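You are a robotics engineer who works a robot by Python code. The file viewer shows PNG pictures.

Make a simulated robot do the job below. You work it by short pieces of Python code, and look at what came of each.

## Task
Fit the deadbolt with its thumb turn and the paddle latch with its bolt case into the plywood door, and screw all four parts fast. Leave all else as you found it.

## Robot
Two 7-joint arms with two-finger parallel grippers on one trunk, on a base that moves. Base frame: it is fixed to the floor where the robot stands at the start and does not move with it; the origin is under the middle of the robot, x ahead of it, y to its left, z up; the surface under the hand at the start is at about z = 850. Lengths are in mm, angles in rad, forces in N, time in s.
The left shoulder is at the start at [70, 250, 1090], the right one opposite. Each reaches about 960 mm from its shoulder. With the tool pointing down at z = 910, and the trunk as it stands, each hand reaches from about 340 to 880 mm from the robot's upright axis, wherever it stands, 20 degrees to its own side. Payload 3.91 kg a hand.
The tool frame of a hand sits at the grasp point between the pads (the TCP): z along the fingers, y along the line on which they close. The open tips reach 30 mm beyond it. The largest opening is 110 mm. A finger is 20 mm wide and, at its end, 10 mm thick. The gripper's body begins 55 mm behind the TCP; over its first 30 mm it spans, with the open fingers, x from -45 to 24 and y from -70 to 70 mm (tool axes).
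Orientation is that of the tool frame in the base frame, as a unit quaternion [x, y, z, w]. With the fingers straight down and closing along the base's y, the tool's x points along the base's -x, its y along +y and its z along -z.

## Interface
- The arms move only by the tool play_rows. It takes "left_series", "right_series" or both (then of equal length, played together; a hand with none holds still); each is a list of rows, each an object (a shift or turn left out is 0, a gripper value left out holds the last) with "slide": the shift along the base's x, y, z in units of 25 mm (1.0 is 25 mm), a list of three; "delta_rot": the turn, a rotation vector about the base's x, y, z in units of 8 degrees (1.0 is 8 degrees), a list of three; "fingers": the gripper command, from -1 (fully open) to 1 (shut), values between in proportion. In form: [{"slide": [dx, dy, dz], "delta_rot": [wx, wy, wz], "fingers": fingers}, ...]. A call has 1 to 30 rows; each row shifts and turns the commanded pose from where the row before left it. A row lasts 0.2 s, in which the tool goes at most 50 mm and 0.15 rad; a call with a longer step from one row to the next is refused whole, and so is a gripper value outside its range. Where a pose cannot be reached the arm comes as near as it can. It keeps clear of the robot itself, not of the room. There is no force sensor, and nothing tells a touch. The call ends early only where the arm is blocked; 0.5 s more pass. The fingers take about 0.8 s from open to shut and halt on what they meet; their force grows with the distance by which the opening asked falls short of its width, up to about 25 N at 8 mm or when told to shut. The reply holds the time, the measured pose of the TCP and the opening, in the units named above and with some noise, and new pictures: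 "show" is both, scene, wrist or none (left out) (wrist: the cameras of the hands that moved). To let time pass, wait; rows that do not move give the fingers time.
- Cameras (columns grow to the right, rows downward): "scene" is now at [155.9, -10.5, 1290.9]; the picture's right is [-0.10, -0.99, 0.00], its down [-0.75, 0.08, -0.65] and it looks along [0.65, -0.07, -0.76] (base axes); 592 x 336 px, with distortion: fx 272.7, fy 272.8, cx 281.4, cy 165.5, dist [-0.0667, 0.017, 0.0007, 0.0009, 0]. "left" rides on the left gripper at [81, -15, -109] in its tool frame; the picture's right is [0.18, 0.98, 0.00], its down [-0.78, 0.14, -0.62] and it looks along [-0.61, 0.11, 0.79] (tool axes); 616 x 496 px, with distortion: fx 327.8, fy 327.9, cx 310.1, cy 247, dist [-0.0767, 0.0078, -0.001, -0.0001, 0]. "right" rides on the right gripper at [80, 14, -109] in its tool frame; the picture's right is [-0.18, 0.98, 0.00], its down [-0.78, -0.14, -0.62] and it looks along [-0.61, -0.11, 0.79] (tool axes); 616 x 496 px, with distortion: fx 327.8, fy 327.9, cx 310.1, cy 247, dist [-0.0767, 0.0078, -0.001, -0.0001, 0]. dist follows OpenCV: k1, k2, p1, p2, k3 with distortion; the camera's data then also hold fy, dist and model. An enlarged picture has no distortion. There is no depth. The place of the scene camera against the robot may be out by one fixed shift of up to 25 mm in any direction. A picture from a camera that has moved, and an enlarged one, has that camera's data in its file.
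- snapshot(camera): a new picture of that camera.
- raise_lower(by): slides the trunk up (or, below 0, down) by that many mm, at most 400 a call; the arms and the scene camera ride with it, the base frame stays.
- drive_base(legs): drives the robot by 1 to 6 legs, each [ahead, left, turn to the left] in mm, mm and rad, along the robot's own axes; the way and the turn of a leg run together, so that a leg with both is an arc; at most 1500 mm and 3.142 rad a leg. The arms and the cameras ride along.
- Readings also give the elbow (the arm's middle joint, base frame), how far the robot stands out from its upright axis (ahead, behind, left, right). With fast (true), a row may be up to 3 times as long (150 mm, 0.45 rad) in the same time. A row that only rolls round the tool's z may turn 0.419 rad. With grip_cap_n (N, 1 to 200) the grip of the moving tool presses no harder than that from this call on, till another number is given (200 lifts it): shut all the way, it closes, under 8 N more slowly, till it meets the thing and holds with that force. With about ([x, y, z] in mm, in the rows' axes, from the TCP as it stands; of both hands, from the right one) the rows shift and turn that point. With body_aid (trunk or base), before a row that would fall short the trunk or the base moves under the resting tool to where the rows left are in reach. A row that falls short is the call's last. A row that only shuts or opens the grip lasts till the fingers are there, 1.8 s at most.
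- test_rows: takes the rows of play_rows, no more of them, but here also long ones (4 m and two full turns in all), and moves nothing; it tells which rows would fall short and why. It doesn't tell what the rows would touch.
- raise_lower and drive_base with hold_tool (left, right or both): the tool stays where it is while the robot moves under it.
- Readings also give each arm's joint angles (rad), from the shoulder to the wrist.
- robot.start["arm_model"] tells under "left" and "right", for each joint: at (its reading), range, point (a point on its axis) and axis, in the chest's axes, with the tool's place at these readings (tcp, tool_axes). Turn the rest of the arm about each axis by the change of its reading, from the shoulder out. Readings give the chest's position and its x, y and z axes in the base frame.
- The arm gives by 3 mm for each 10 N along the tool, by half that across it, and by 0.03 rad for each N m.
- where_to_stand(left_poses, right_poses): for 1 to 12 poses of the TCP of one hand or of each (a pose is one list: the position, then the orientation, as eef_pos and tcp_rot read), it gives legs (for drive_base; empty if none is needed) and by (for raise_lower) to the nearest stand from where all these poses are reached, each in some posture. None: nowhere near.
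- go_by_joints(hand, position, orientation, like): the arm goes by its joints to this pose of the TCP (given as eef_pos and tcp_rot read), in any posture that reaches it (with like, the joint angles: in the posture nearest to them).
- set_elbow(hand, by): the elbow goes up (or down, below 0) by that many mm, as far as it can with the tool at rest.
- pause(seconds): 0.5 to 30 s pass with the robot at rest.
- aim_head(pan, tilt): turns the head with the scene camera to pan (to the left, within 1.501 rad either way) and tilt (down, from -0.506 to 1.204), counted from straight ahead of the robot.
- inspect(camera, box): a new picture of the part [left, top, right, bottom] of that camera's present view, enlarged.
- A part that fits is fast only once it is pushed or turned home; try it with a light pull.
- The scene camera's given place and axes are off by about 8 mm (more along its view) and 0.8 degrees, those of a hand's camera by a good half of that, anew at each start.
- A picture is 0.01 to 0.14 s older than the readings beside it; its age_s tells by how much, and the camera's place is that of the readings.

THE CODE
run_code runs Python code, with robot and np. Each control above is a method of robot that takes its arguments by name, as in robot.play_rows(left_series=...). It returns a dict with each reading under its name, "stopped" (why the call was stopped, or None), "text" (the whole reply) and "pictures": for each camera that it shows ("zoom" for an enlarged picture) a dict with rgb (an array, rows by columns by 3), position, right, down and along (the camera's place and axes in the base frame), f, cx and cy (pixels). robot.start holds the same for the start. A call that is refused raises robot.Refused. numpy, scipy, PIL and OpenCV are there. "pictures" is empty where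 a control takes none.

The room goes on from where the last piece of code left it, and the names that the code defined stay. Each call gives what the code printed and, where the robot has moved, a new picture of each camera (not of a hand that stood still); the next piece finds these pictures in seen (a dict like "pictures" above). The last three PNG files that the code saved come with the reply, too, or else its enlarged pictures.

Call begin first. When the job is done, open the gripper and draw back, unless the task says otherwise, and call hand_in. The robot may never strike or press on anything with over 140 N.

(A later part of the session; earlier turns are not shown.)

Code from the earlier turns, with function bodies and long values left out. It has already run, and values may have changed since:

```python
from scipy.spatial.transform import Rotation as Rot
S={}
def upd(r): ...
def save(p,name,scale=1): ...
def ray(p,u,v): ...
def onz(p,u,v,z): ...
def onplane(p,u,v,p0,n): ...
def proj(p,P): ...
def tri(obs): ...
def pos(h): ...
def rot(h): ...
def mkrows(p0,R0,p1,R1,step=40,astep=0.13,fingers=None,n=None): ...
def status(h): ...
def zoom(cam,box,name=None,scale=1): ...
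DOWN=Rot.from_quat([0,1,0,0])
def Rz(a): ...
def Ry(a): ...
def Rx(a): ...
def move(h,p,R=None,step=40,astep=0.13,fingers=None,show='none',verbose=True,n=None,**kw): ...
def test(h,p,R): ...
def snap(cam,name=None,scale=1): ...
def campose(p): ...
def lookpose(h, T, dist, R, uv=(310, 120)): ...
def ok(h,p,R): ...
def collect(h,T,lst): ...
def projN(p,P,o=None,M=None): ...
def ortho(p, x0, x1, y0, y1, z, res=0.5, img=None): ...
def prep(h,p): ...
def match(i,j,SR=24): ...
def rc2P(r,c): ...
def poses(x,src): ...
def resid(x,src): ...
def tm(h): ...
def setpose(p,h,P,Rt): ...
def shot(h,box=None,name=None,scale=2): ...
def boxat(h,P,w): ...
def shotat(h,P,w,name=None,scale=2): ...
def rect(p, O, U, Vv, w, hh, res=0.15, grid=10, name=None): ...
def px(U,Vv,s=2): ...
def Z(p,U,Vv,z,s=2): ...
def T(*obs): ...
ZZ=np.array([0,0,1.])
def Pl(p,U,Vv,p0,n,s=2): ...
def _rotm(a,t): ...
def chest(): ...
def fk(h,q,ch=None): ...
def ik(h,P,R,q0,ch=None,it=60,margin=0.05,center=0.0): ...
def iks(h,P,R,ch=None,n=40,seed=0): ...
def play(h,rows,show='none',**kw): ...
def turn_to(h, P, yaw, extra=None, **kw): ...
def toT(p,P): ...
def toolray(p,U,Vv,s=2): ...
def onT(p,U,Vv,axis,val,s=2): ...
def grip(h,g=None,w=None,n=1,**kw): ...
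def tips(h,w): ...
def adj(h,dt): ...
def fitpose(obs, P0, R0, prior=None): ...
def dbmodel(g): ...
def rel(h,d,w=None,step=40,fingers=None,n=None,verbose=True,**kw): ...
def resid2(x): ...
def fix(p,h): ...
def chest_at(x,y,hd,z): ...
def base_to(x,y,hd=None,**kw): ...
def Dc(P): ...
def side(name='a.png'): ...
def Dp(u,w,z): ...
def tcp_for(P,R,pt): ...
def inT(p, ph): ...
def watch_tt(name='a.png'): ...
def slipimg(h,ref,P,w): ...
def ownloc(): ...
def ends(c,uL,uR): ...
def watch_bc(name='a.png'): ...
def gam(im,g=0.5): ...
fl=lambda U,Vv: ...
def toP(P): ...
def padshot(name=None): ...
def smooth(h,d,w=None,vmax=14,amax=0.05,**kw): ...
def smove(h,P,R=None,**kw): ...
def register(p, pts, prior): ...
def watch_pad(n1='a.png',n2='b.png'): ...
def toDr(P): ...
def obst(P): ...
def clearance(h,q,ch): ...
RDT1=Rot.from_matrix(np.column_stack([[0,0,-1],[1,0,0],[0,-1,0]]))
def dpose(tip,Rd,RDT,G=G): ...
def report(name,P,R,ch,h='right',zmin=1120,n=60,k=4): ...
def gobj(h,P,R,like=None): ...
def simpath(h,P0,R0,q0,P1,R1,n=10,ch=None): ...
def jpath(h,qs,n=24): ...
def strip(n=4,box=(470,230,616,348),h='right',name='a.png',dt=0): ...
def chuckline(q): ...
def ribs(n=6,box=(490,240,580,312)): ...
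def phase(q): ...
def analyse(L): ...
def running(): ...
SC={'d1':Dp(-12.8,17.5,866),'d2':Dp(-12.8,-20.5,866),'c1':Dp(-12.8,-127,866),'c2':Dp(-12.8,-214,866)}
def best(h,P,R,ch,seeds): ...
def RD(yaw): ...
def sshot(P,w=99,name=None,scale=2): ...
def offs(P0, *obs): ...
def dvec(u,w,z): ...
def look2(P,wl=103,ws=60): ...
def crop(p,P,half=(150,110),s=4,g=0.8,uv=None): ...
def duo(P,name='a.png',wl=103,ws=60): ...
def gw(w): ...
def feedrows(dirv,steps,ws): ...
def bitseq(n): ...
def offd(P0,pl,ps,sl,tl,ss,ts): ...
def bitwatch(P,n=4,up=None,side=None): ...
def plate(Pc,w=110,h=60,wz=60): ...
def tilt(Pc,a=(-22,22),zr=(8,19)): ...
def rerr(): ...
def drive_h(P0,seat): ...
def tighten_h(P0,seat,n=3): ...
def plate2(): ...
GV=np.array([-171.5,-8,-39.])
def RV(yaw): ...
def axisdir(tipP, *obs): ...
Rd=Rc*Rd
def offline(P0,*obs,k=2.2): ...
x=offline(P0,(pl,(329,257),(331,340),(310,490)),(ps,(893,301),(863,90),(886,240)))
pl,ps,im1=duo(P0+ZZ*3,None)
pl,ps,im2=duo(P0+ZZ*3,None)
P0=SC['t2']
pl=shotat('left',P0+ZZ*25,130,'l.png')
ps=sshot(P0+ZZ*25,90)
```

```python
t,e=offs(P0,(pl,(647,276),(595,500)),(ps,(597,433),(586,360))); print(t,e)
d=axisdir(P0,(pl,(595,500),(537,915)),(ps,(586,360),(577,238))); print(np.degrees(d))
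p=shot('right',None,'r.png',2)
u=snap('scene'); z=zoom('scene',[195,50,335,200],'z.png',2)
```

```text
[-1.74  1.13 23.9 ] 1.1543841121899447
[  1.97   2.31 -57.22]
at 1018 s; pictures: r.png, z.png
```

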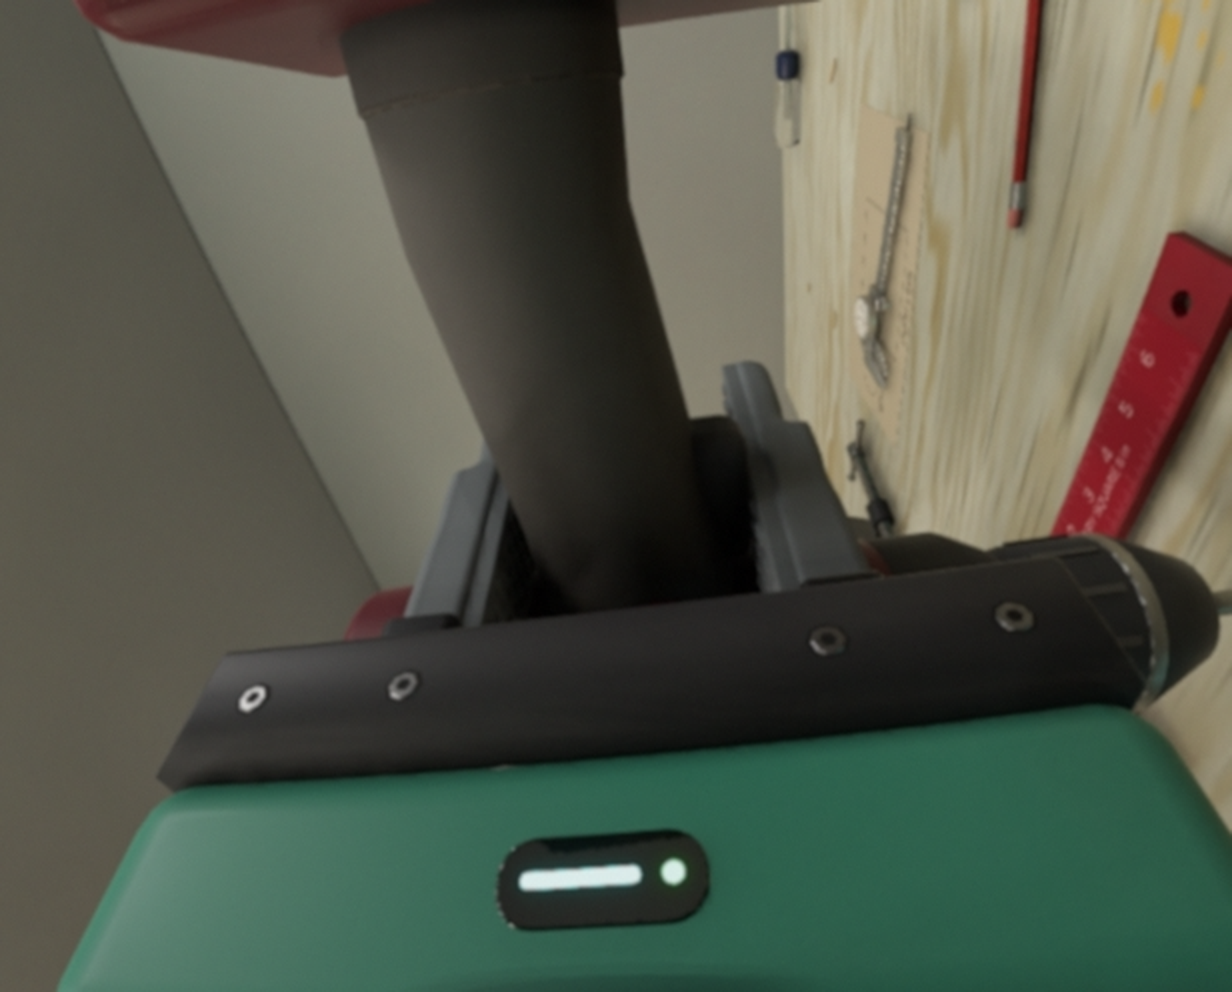

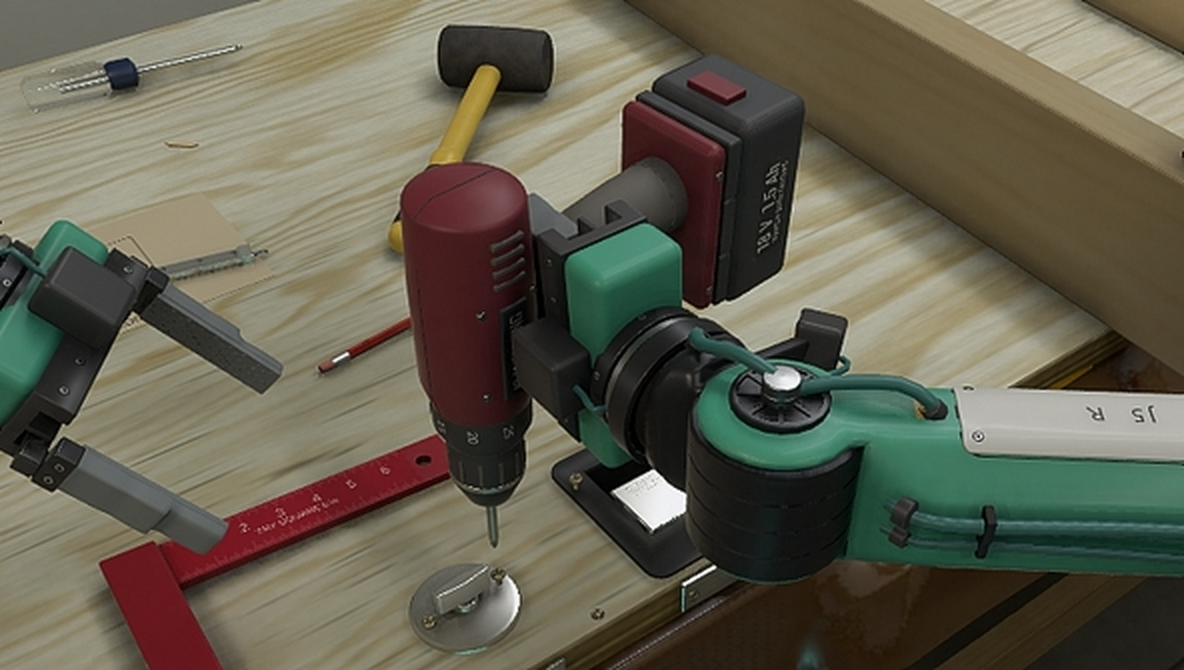

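```python
Rc=Rot.from_rotvec(np.cross(d,-ZZ)*0.6); tipv=rot('right').apply(RDT1.inv().apply(-GV)); shift=Rc.apply(tipv)-tipv
smooth('right',dvec(-t[0],-t[1]-0.5,-t[2]+12)-shift,Rc,vmax=5,amax=0.02); Rd=Rc*Rd
P0=SC['t2']
pl,ps,im=duo(P0+ZZ*5)
```

```text
right at [ 428.8 -773.9 1083.3] w 44.9
at 1022 s; pictures: scene, right, a.png
```

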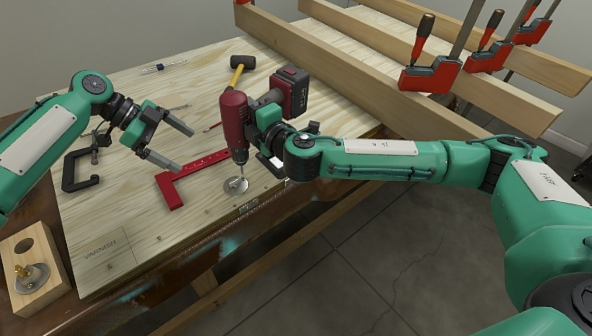

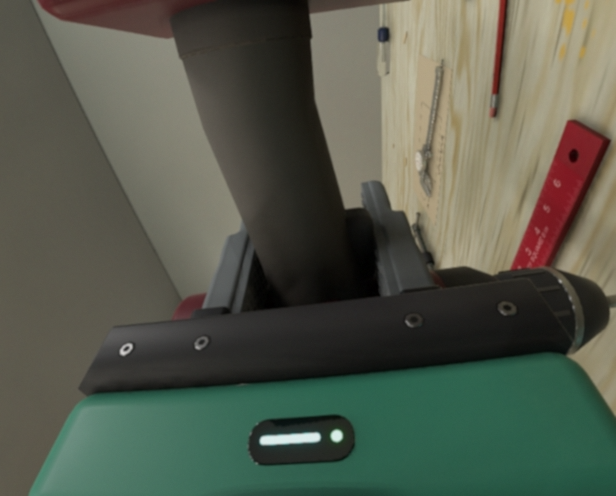

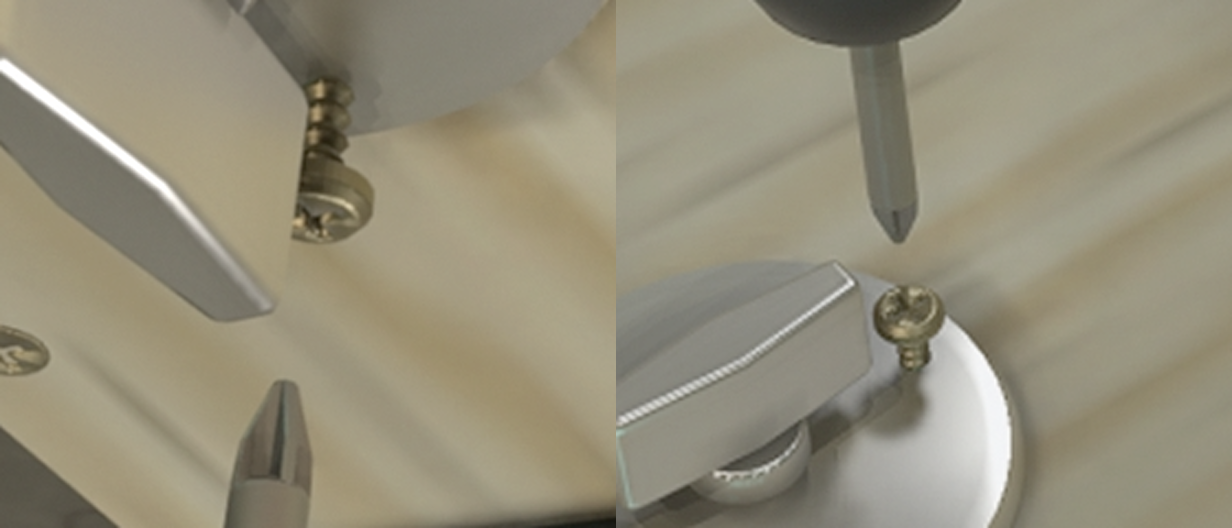

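```python
t=offd(P0,pl,ps,(315,219),(286,381),(908,308),(899,243))
smooth('right',dvec(-t[0],-t[1],-t[2]+2.5),vmax=3)
pl,ps,im=duo(P0+ZZ*2)
```

```text
offset [-0.44  0.22 12.44] res 0.56
right at [ 430.6 -774.7 1072.7] w 44.9
at 1026 s; pictures: scene, right, a.png
```

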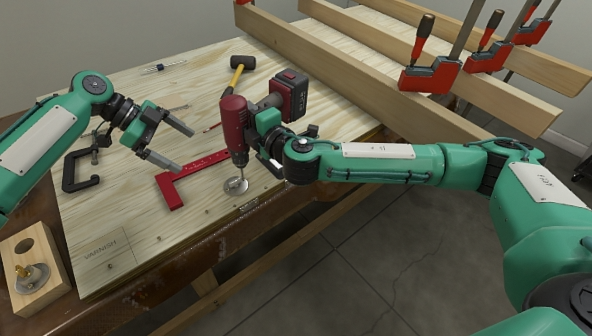

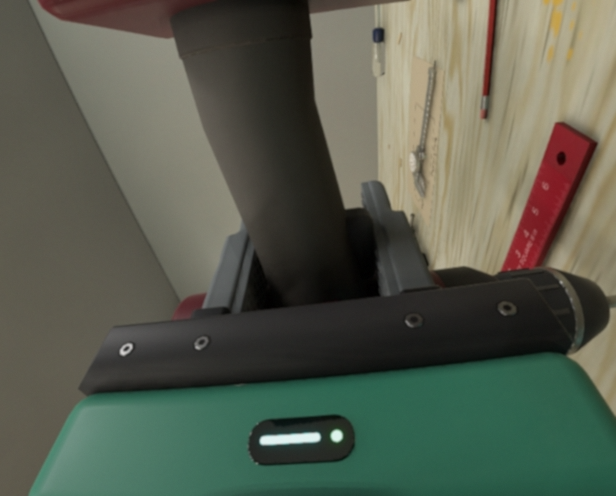

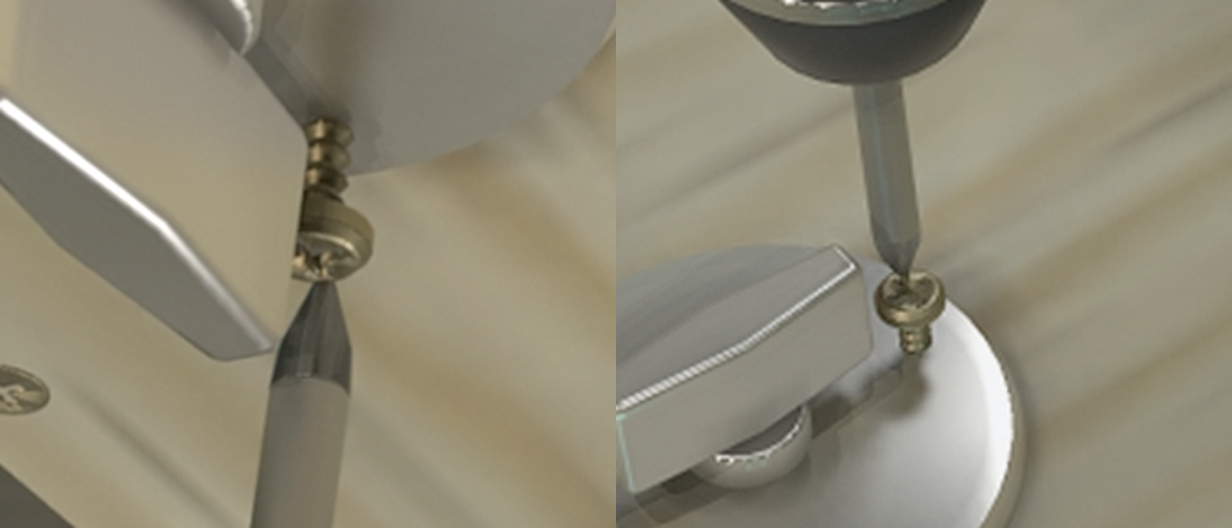

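```python
x=offline(P0,(pl,(315,258),(324,283),(294,520)),(ps,(909,293),(878,85),(902,272)))
smooth('right',dvec(-x[0]*0.9,-x[1]*0.9,-0.7),vmax=2)
pl,ps,im=duo(P0+ZZ*2)
```

```text
line offset [1.05 0.06]
right at [ 429.4 -774.8 1072.9] w 44.9
at 1030 s; pictures: scene, a.png
```

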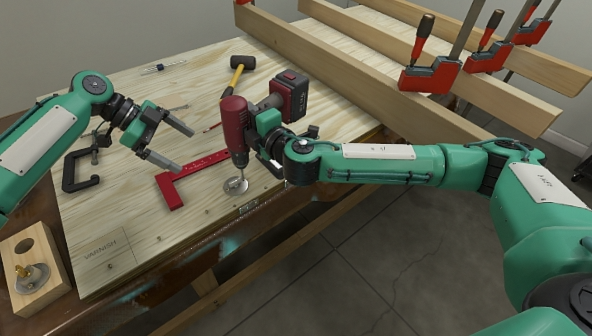

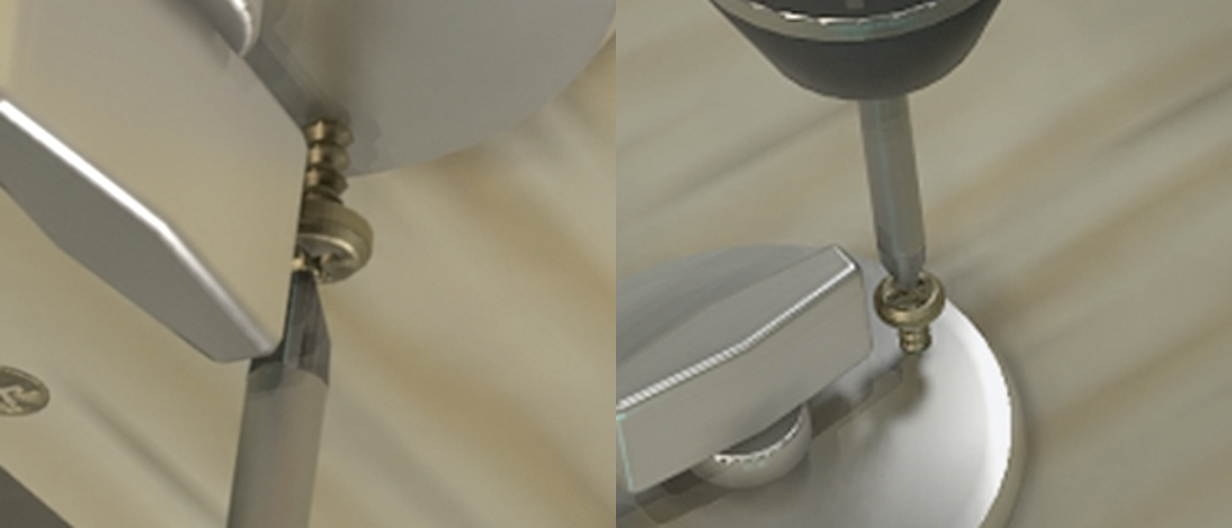

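```python
def drive_v(P0,corr,steps,up=(4,6)):
    rows=[{'slide':list(dvec(0,0,-s)/25)} for s in steps]; rows[0]['slide']=list(dvec(corr[0],corr[1],-steps[0])/25)
    r=play('right',rows); print(pos('right'),rerr(),S['right_width'])
    pl,ps,im1=duo(P0-ZZ*3,None)
    r=play('right',[{'slide':list(dvec(0,0,s)/25)} for s in up]); print(pos('right'),rerr(),S['right_width'])
    pl,ps,im2=duo(P0-ZZ*3,None); save(np.vstack([im1,im2]),'a.png'); return pl,ps
pl,ps=drive_v(P0,(0.45,-0.35),(0.8,2.2,2.5,2.5,2.5,2.0,1.3))
```

```text
[ 431.2 -775.6 1060.5] [ 0.53 -0.22  0.33] 44.9
[ 430.  -775.4 1067.4] [ 0.18 -0.11 -0.35] 44.8
at 1035 s; pictures: scene, right, a.png
```

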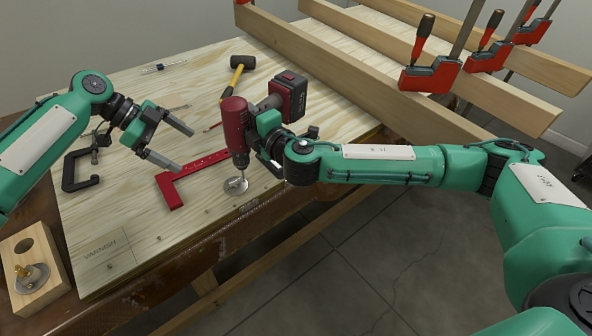

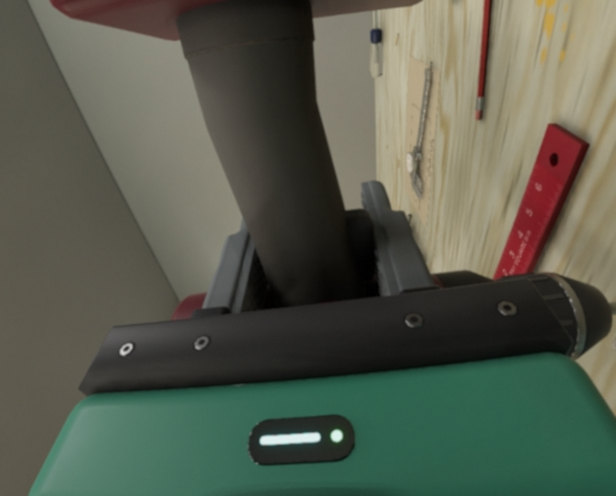

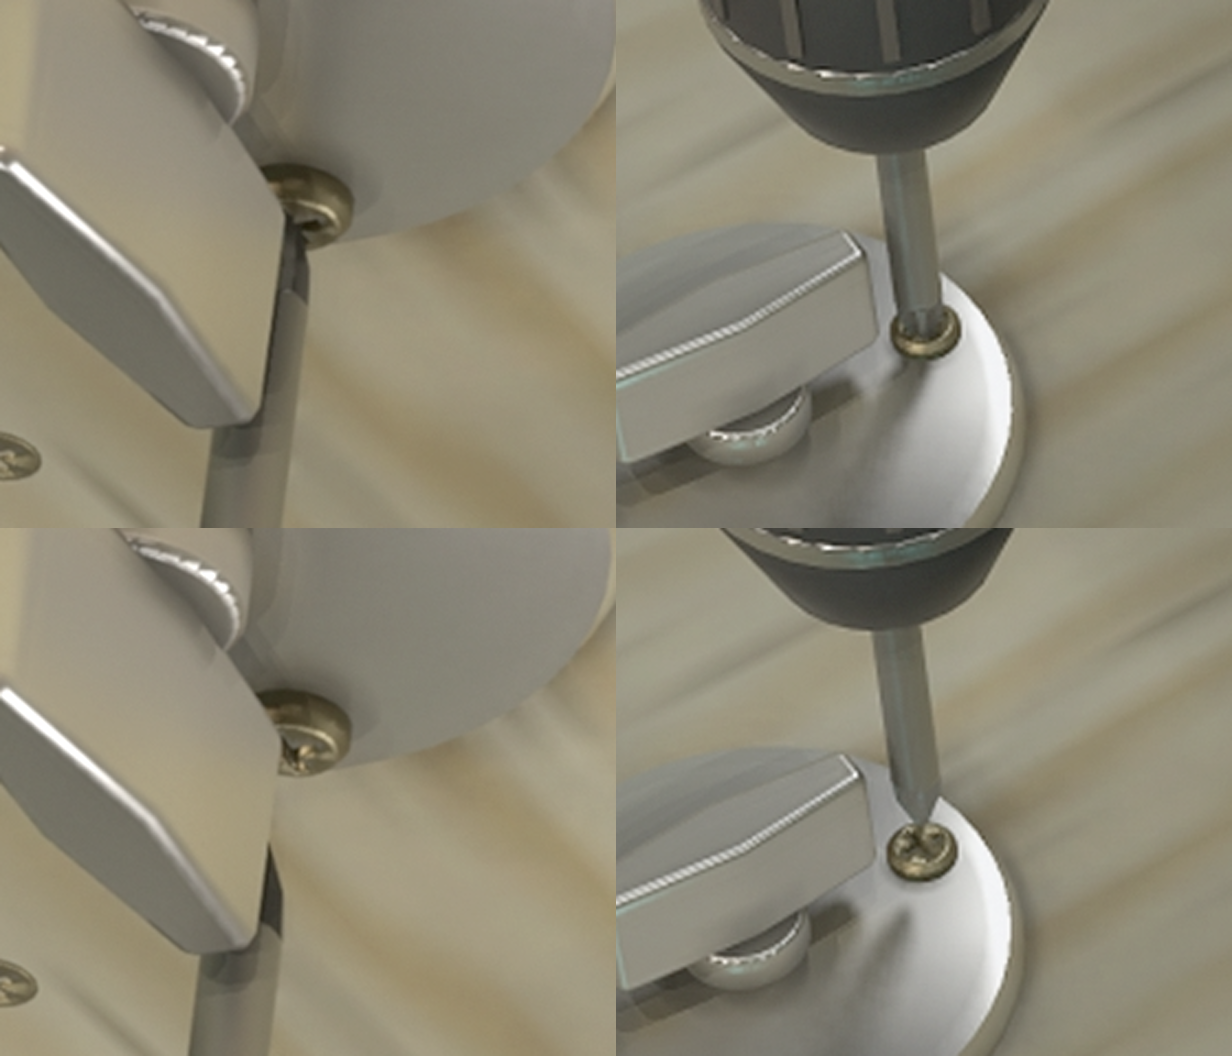

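```python
smooth('right',dvec(0,0,32),vmax=12)
tipv=rot('right').apply(RDT1.inv().apply(-GV)); Rc=Rz(-10); shift=Rc.apply(tipv)-tipv
dd=SC['p1']-SC['t2']-dvec(-1.5,0,0); dd[2]=0
smooth('right',dd-shift,Rc,vmax=18,amax=0.05); Rd=Rc*Rd
RLp=Rz(-118)*Ry(-45)*DOWN; PLp=lookpose('left',SC['p1'],320,RLp,(310,105)); print(PLp)
q=simpath('left',pos('left'),rot('left'),S['left_joint angles'],PLp,RLp,n=10,ch=chest())
smove('left',PLp,RLp,vmax=25,amax=0.08)
P0=SC['p1']
pl=shotat('left',P0+ZZ*25,130,'l.png'); ps=sshot(P0+ZZ*25,90); save(gam(ps['rgb'],0.8),'s.png',2)
```

```text
right at [ 428.5 -775.6 1099.2] w 44.7
right at [ 462.2 -863.4 1099.8] w 44.7
[ 515.68 -694.03 1041.29]
end q [ 1.3   0.04 -1.15  0.83  1.81 -1.33 -1.17] elbow [ 349. -286. 1148.] min clear 125 margin 0.44
left at [ 517.  -693.4 1041.4] w 110.0
at 1044 s; pictures: scene, right, left, l.png, s.png
```

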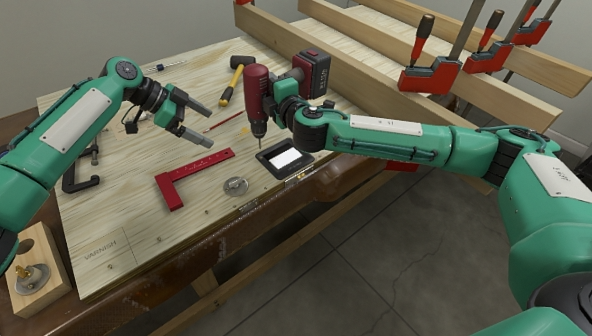

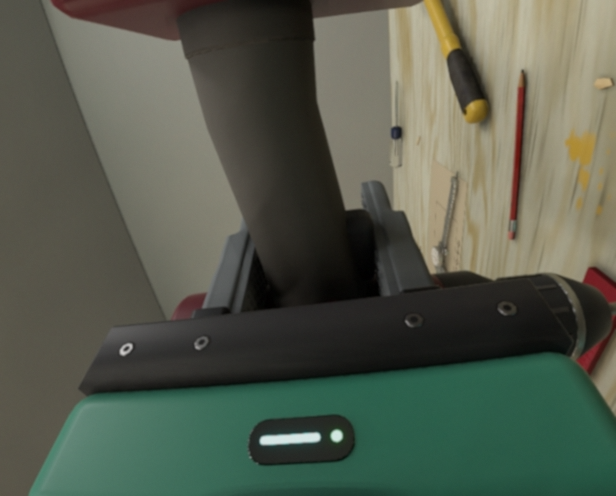

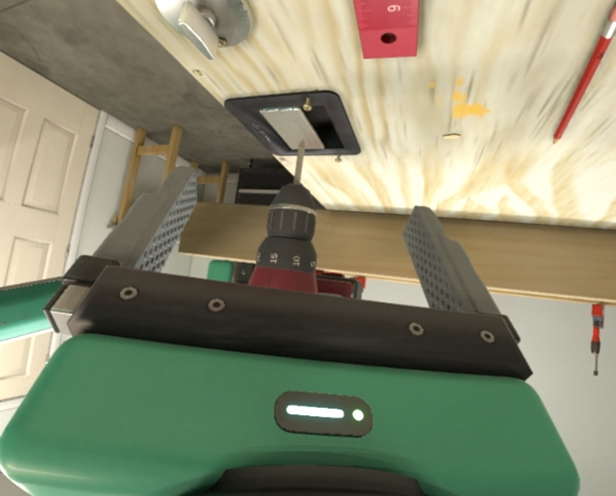

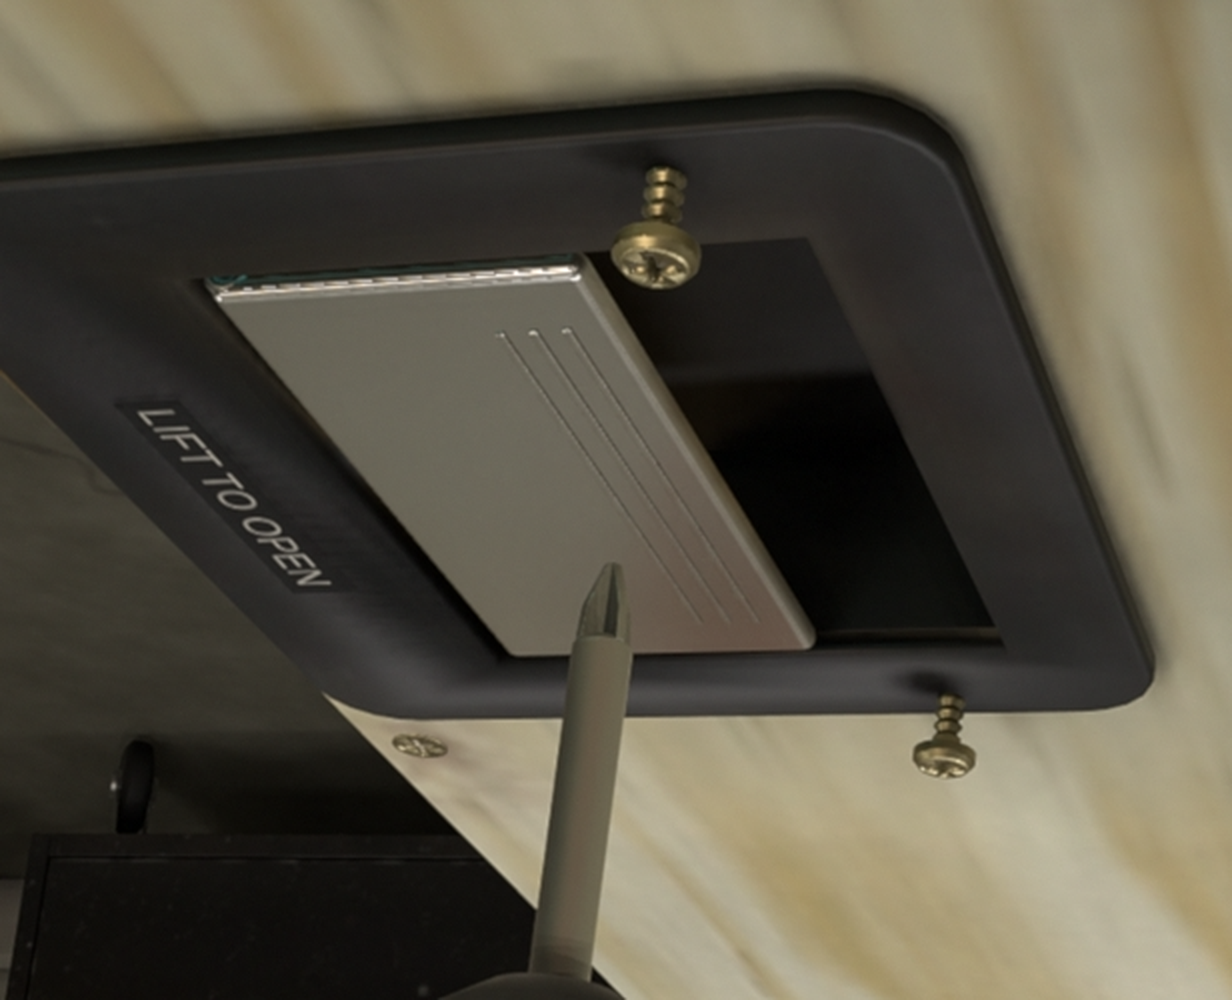

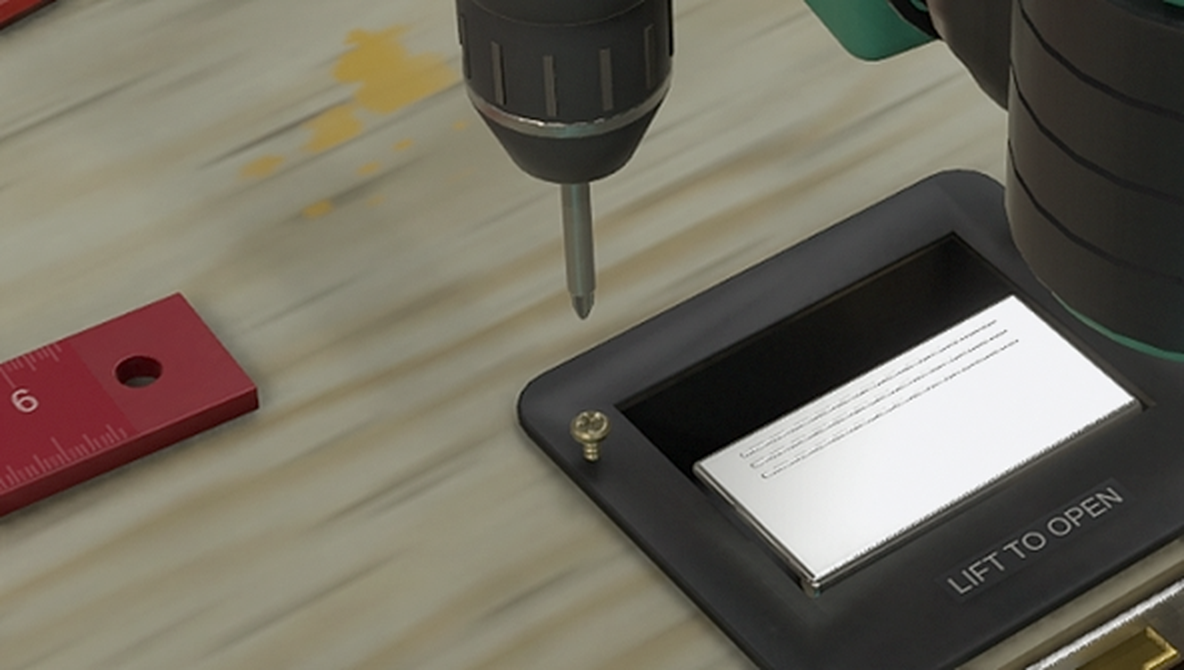

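```python
t,e=offs(P0,(pl,(655,267),(613,563)),(ps,(589,423),(583,319))); print(t,e)
d=axisdir(P0,(pl,(613,563),(560,975)),(ps,(583,319),(576,183))); print(np.degrees(d))
Rc=Rot.from_rotvec(np.cross(d,-ZZ)*0.6); tipv=rot('right').apply(RDT1.inv().apply(-GV)); shift=Rc.apply(tipv)-tipv
smooth('right',dvec(-t[0],-t[1],-t[2]+5)-shift,Rc,vmax=6,amax=0.02); Rd=Rc*Rd
pl,ps,im=duo(P0+ZZ*2)
```

```text
[-0.08 -0.21 30.98] 0.7306175017349119
[ -0.1    1.31 -57.28]
right at [ 460.6 -859.8 1074.6] w 44.7
at 1049 s; pictures: scene, right, a.png
```

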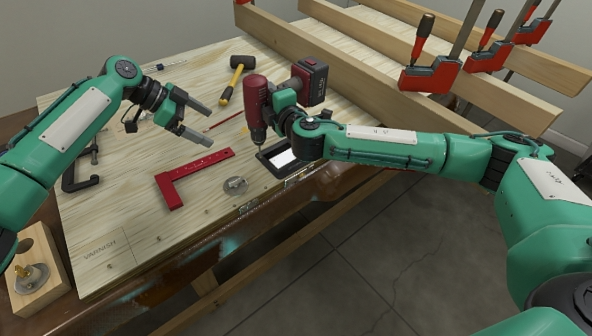

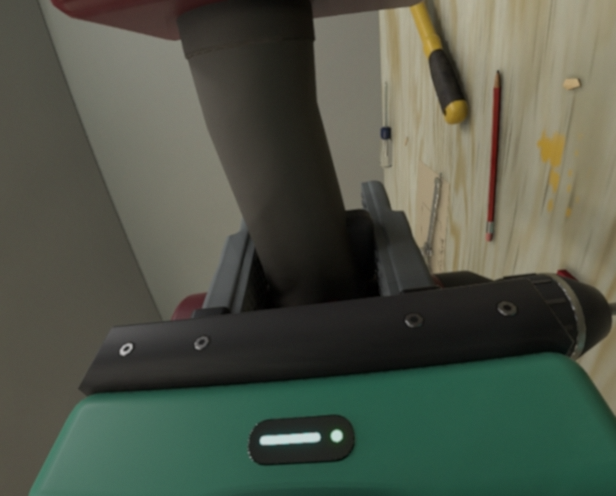

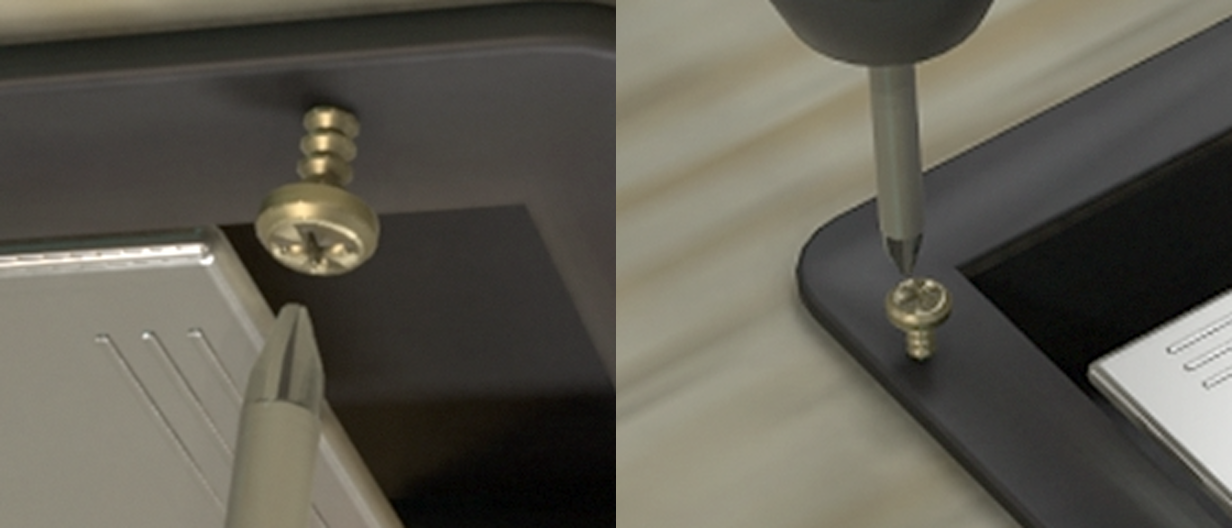

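```python
t=offd(P0,pl,ps,(317,248),(293,305),(919,298),(906,277))
smooth('right',dvec(-t[0],-t[1],-t[2]+1.6),vmax=2)
pl,ps,im=duo(P0+ZZ*2)
```

```text
offset [-0.38  2.02  5.52] res 0.26
right at [ 462.3 -861.8 1071.1] w 44.7
at 1052 s; pictures: scene, right, a.png
```

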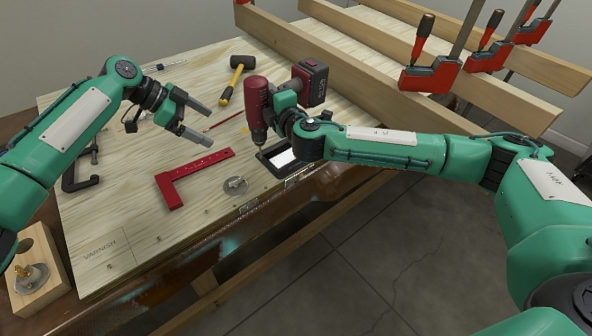

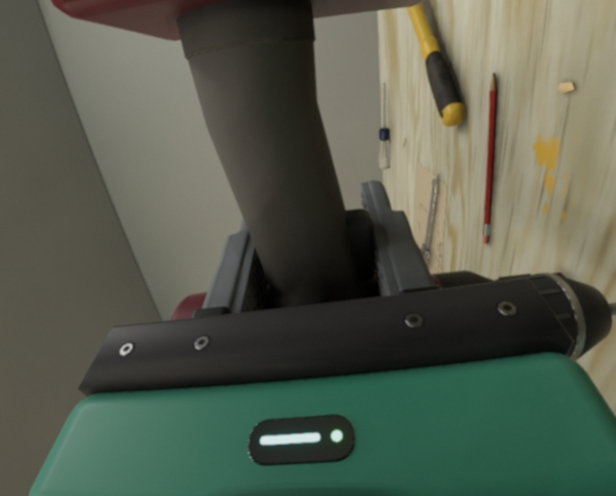

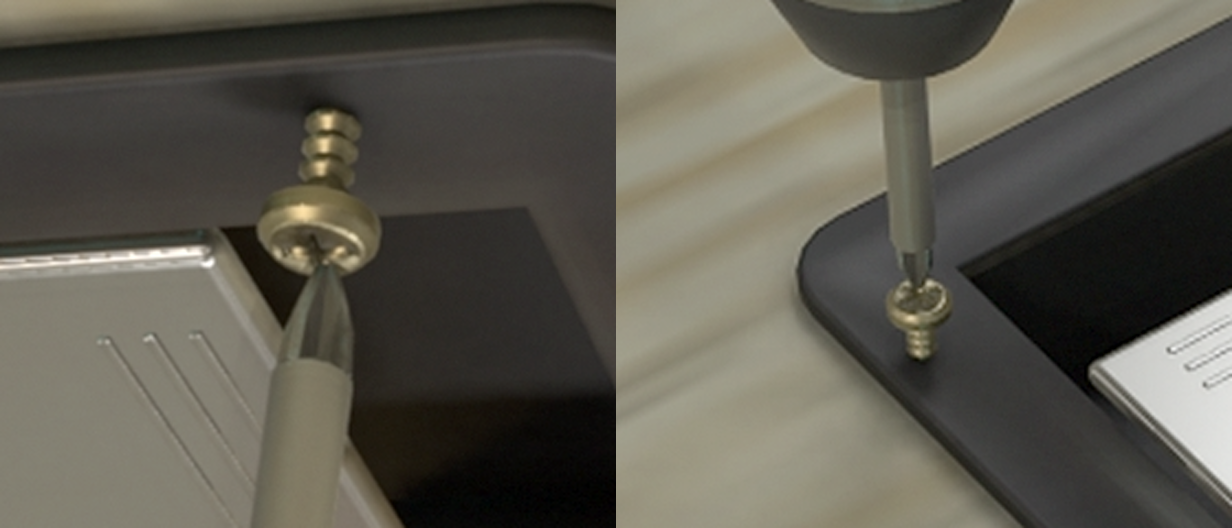

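```python
import inspect as _i
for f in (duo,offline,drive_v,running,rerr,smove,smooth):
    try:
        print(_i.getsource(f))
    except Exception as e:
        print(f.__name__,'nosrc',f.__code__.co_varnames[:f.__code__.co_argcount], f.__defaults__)
P0=SC['p1']
print(P0)
pl,ps,im=duo(P0)
status()
```

```text
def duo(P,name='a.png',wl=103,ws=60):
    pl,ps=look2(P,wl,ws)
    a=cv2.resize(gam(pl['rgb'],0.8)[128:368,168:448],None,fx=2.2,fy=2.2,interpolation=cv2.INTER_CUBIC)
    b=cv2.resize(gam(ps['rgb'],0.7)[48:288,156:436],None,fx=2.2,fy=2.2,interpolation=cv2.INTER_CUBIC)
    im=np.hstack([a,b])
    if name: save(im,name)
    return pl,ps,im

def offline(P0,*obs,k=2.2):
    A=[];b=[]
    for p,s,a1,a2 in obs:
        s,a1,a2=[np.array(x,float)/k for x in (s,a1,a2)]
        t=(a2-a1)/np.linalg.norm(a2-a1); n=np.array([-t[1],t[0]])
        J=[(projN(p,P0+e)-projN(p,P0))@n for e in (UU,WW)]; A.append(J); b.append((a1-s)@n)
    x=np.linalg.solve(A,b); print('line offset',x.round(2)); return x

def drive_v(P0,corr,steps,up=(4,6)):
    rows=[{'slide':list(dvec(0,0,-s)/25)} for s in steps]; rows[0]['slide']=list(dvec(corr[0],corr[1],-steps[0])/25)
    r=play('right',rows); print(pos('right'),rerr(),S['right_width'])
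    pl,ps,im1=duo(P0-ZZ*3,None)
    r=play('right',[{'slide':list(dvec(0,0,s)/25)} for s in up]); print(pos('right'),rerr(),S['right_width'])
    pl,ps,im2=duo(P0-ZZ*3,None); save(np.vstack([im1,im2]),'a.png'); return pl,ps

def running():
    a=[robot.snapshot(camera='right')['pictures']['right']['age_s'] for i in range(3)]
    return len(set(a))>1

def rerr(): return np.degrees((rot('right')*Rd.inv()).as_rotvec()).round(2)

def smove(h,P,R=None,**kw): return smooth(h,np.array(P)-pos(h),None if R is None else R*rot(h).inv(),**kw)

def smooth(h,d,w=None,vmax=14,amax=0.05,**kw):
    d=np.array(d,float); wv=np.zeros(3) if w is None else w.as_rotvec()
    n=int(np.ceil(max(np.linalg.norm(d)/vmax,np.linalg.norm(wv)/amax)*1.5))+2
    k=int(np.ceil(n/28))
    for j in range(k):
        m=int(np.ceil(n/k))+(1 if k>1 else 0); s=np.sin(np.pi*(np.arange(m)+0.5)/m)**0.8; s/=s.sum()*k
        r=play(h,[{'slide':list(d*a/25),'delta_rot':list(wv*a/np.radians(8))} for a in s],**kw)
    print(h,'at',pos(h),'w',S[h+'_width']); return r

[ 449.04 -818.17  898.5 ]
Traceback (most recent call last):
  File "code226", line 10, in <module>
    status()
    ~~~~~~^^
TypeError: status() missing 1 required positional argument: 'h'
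at 1055 s; pictures: a.png
```

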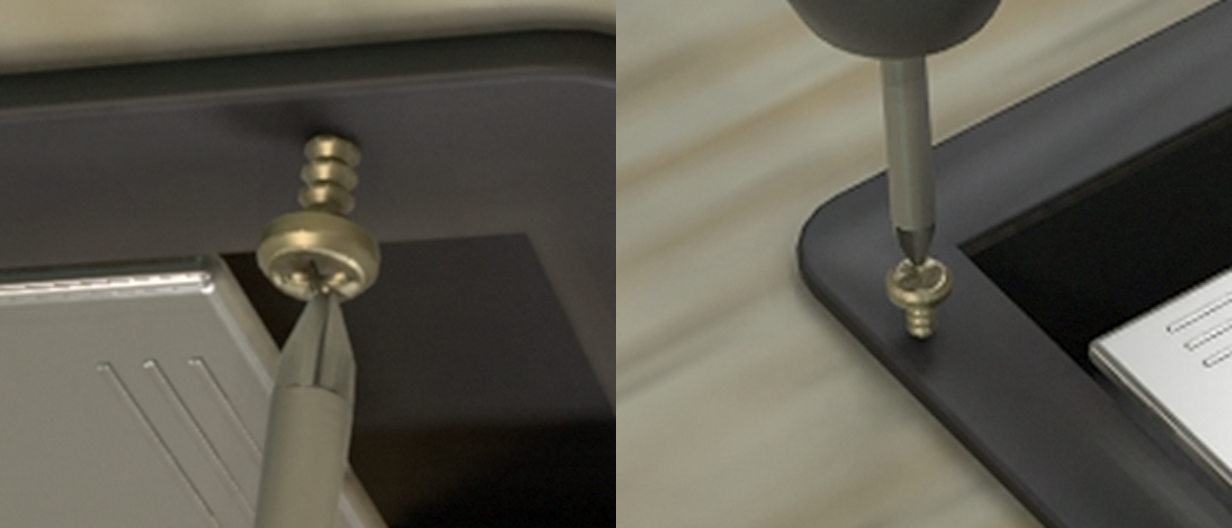

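```python
x=offline(P0,(pl,(318,272),(326,289),(302,520)),(ps,(919,275),(904,60),(916,262)))
print(pos('right'),rerr(),S['right_width'])
pl,ps=drive_v(P0,(-x[0]*0.8,-x[1]*0.8),(1.3,2.2,2.5,2.5,2.5,2.0,1.3))
```

```text
line offset [ 0.71 -0.1 ]
[ 462.3 -861.8 1071.1] [ 0.12 -0.15 -0.27] 44.7
[ 462.1 -863.7 1059.2] [ 0.39 -0.44  0.48] 45.3
[ 462.4 -862.3 1068.9] [ 0.18 -0.09 -0.22] 44.5
at 1060 s; pictures: scene, right, a.png
```

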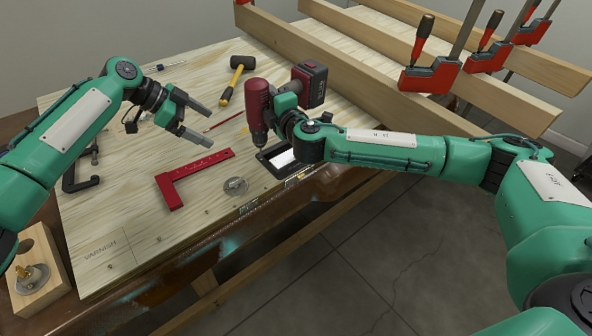

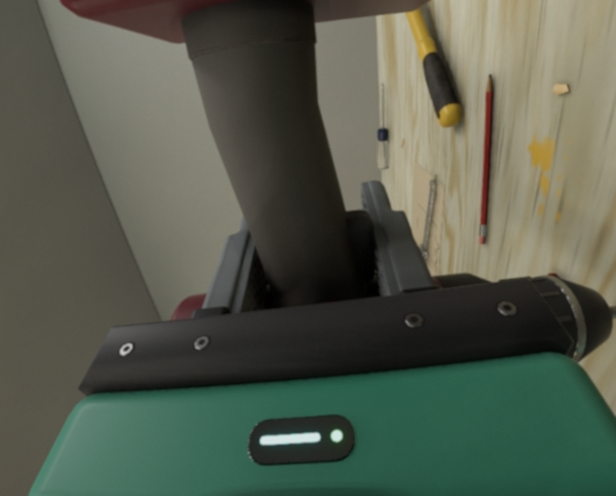

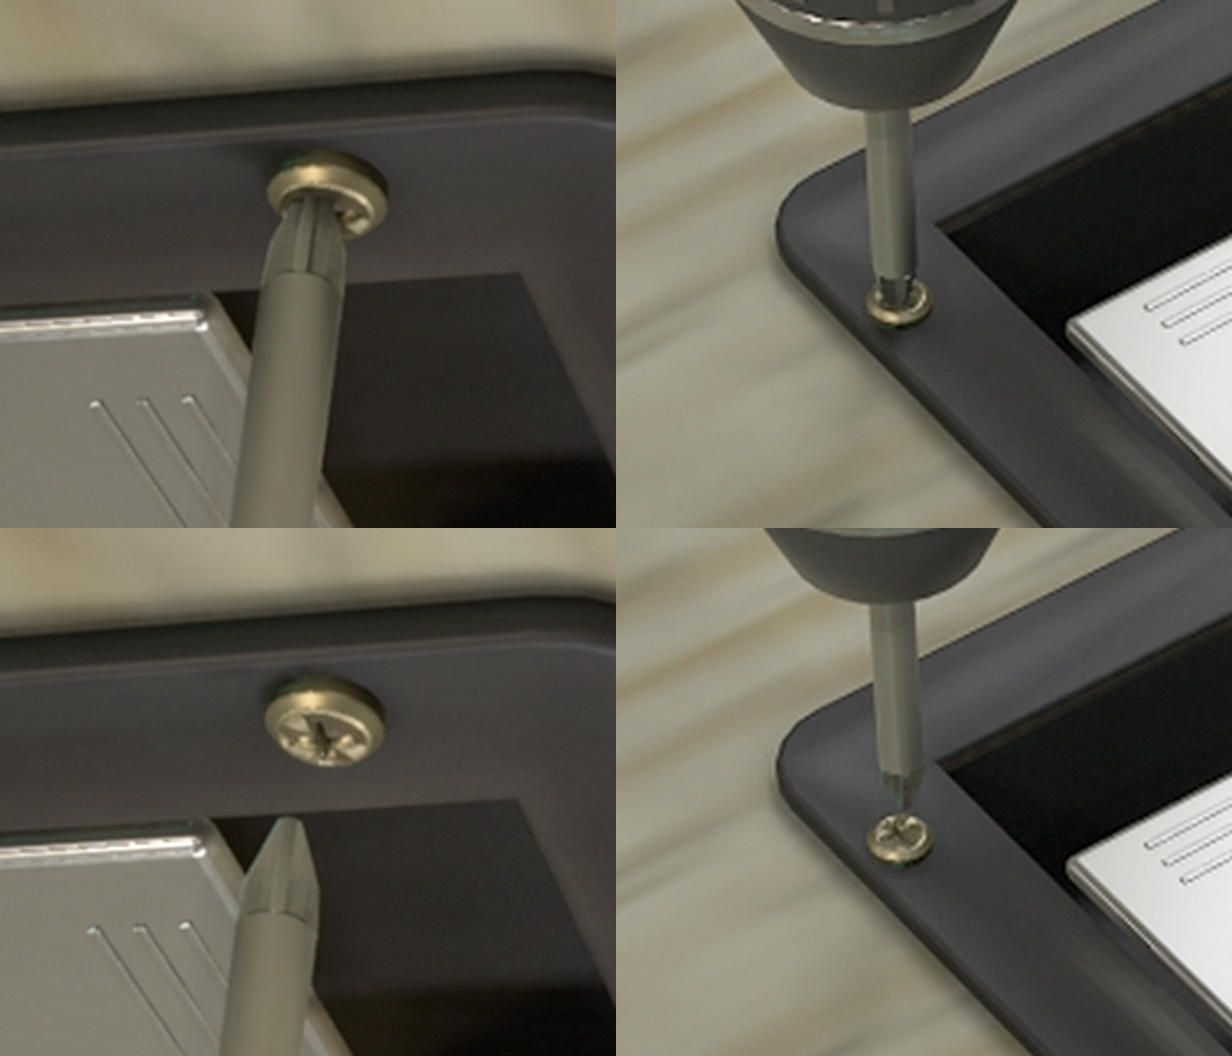

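```python
x=offline(P0-ZZ*7,(pl,(322,209),(291,289),(266,520)),(ps,(899,305),(893,80),(903,280)))
r=play('right',[{'slide':list(dvec(-x[0],-x[1],-1.5)/25)},{'slide':[0,0,0]}]); print(pos('right'),rerr())
pl,ps,im=duo(P0-ZZ*3)
```

```text
line offset [-1.64  0.22]
[ 463.  -861.6 1065.5] [ 0.34 -0.17 -0.27]
at 1063 s; pictures: scene, a.png
```

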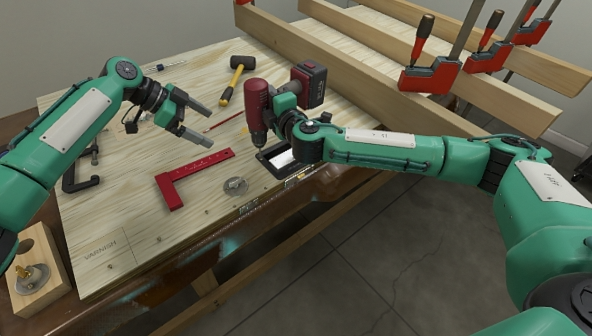

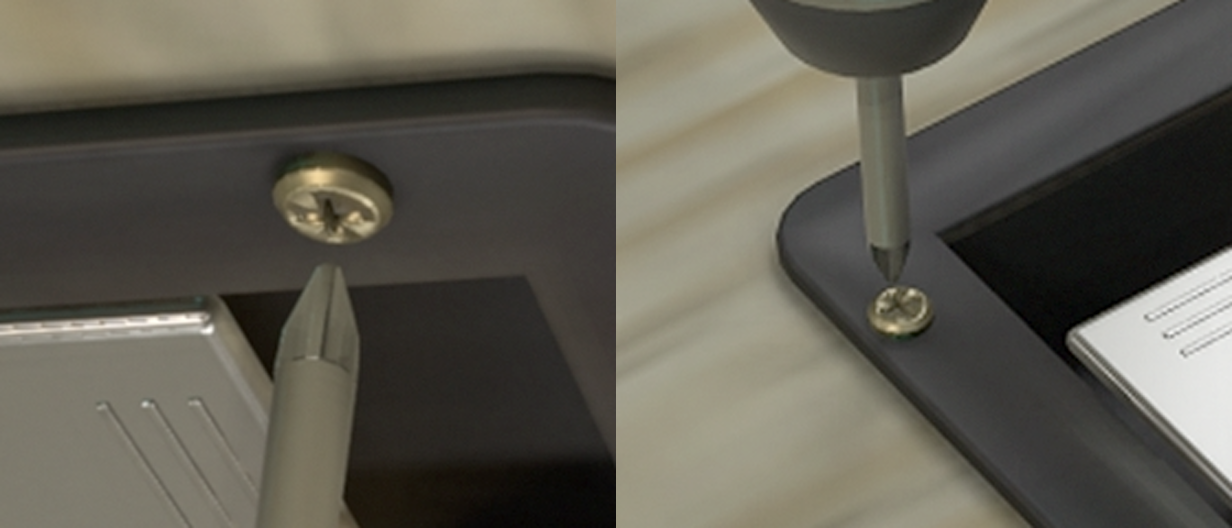

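```python
x=offline(P0-ZZ*7,(pl,(331,214),(329,266),(303,520)),(ps,(901,305),(880,80),(892,284)))
pl,ps=drive_v(P0,(-x[0]*0.8,-x[1]*0.8),(2.0,2.2,2.2,2.0,1.0))
```

```text
line offset [0.61 0.86]
[ 463.3 -863.2 1057.6] [ 0.49 -0.57  0.48] 45.0
[ 461.3 -864.6 1066.7] [ 0.14  0.08 -0.28] 44.8
at 1068 s; pictures: scene, a.png
```

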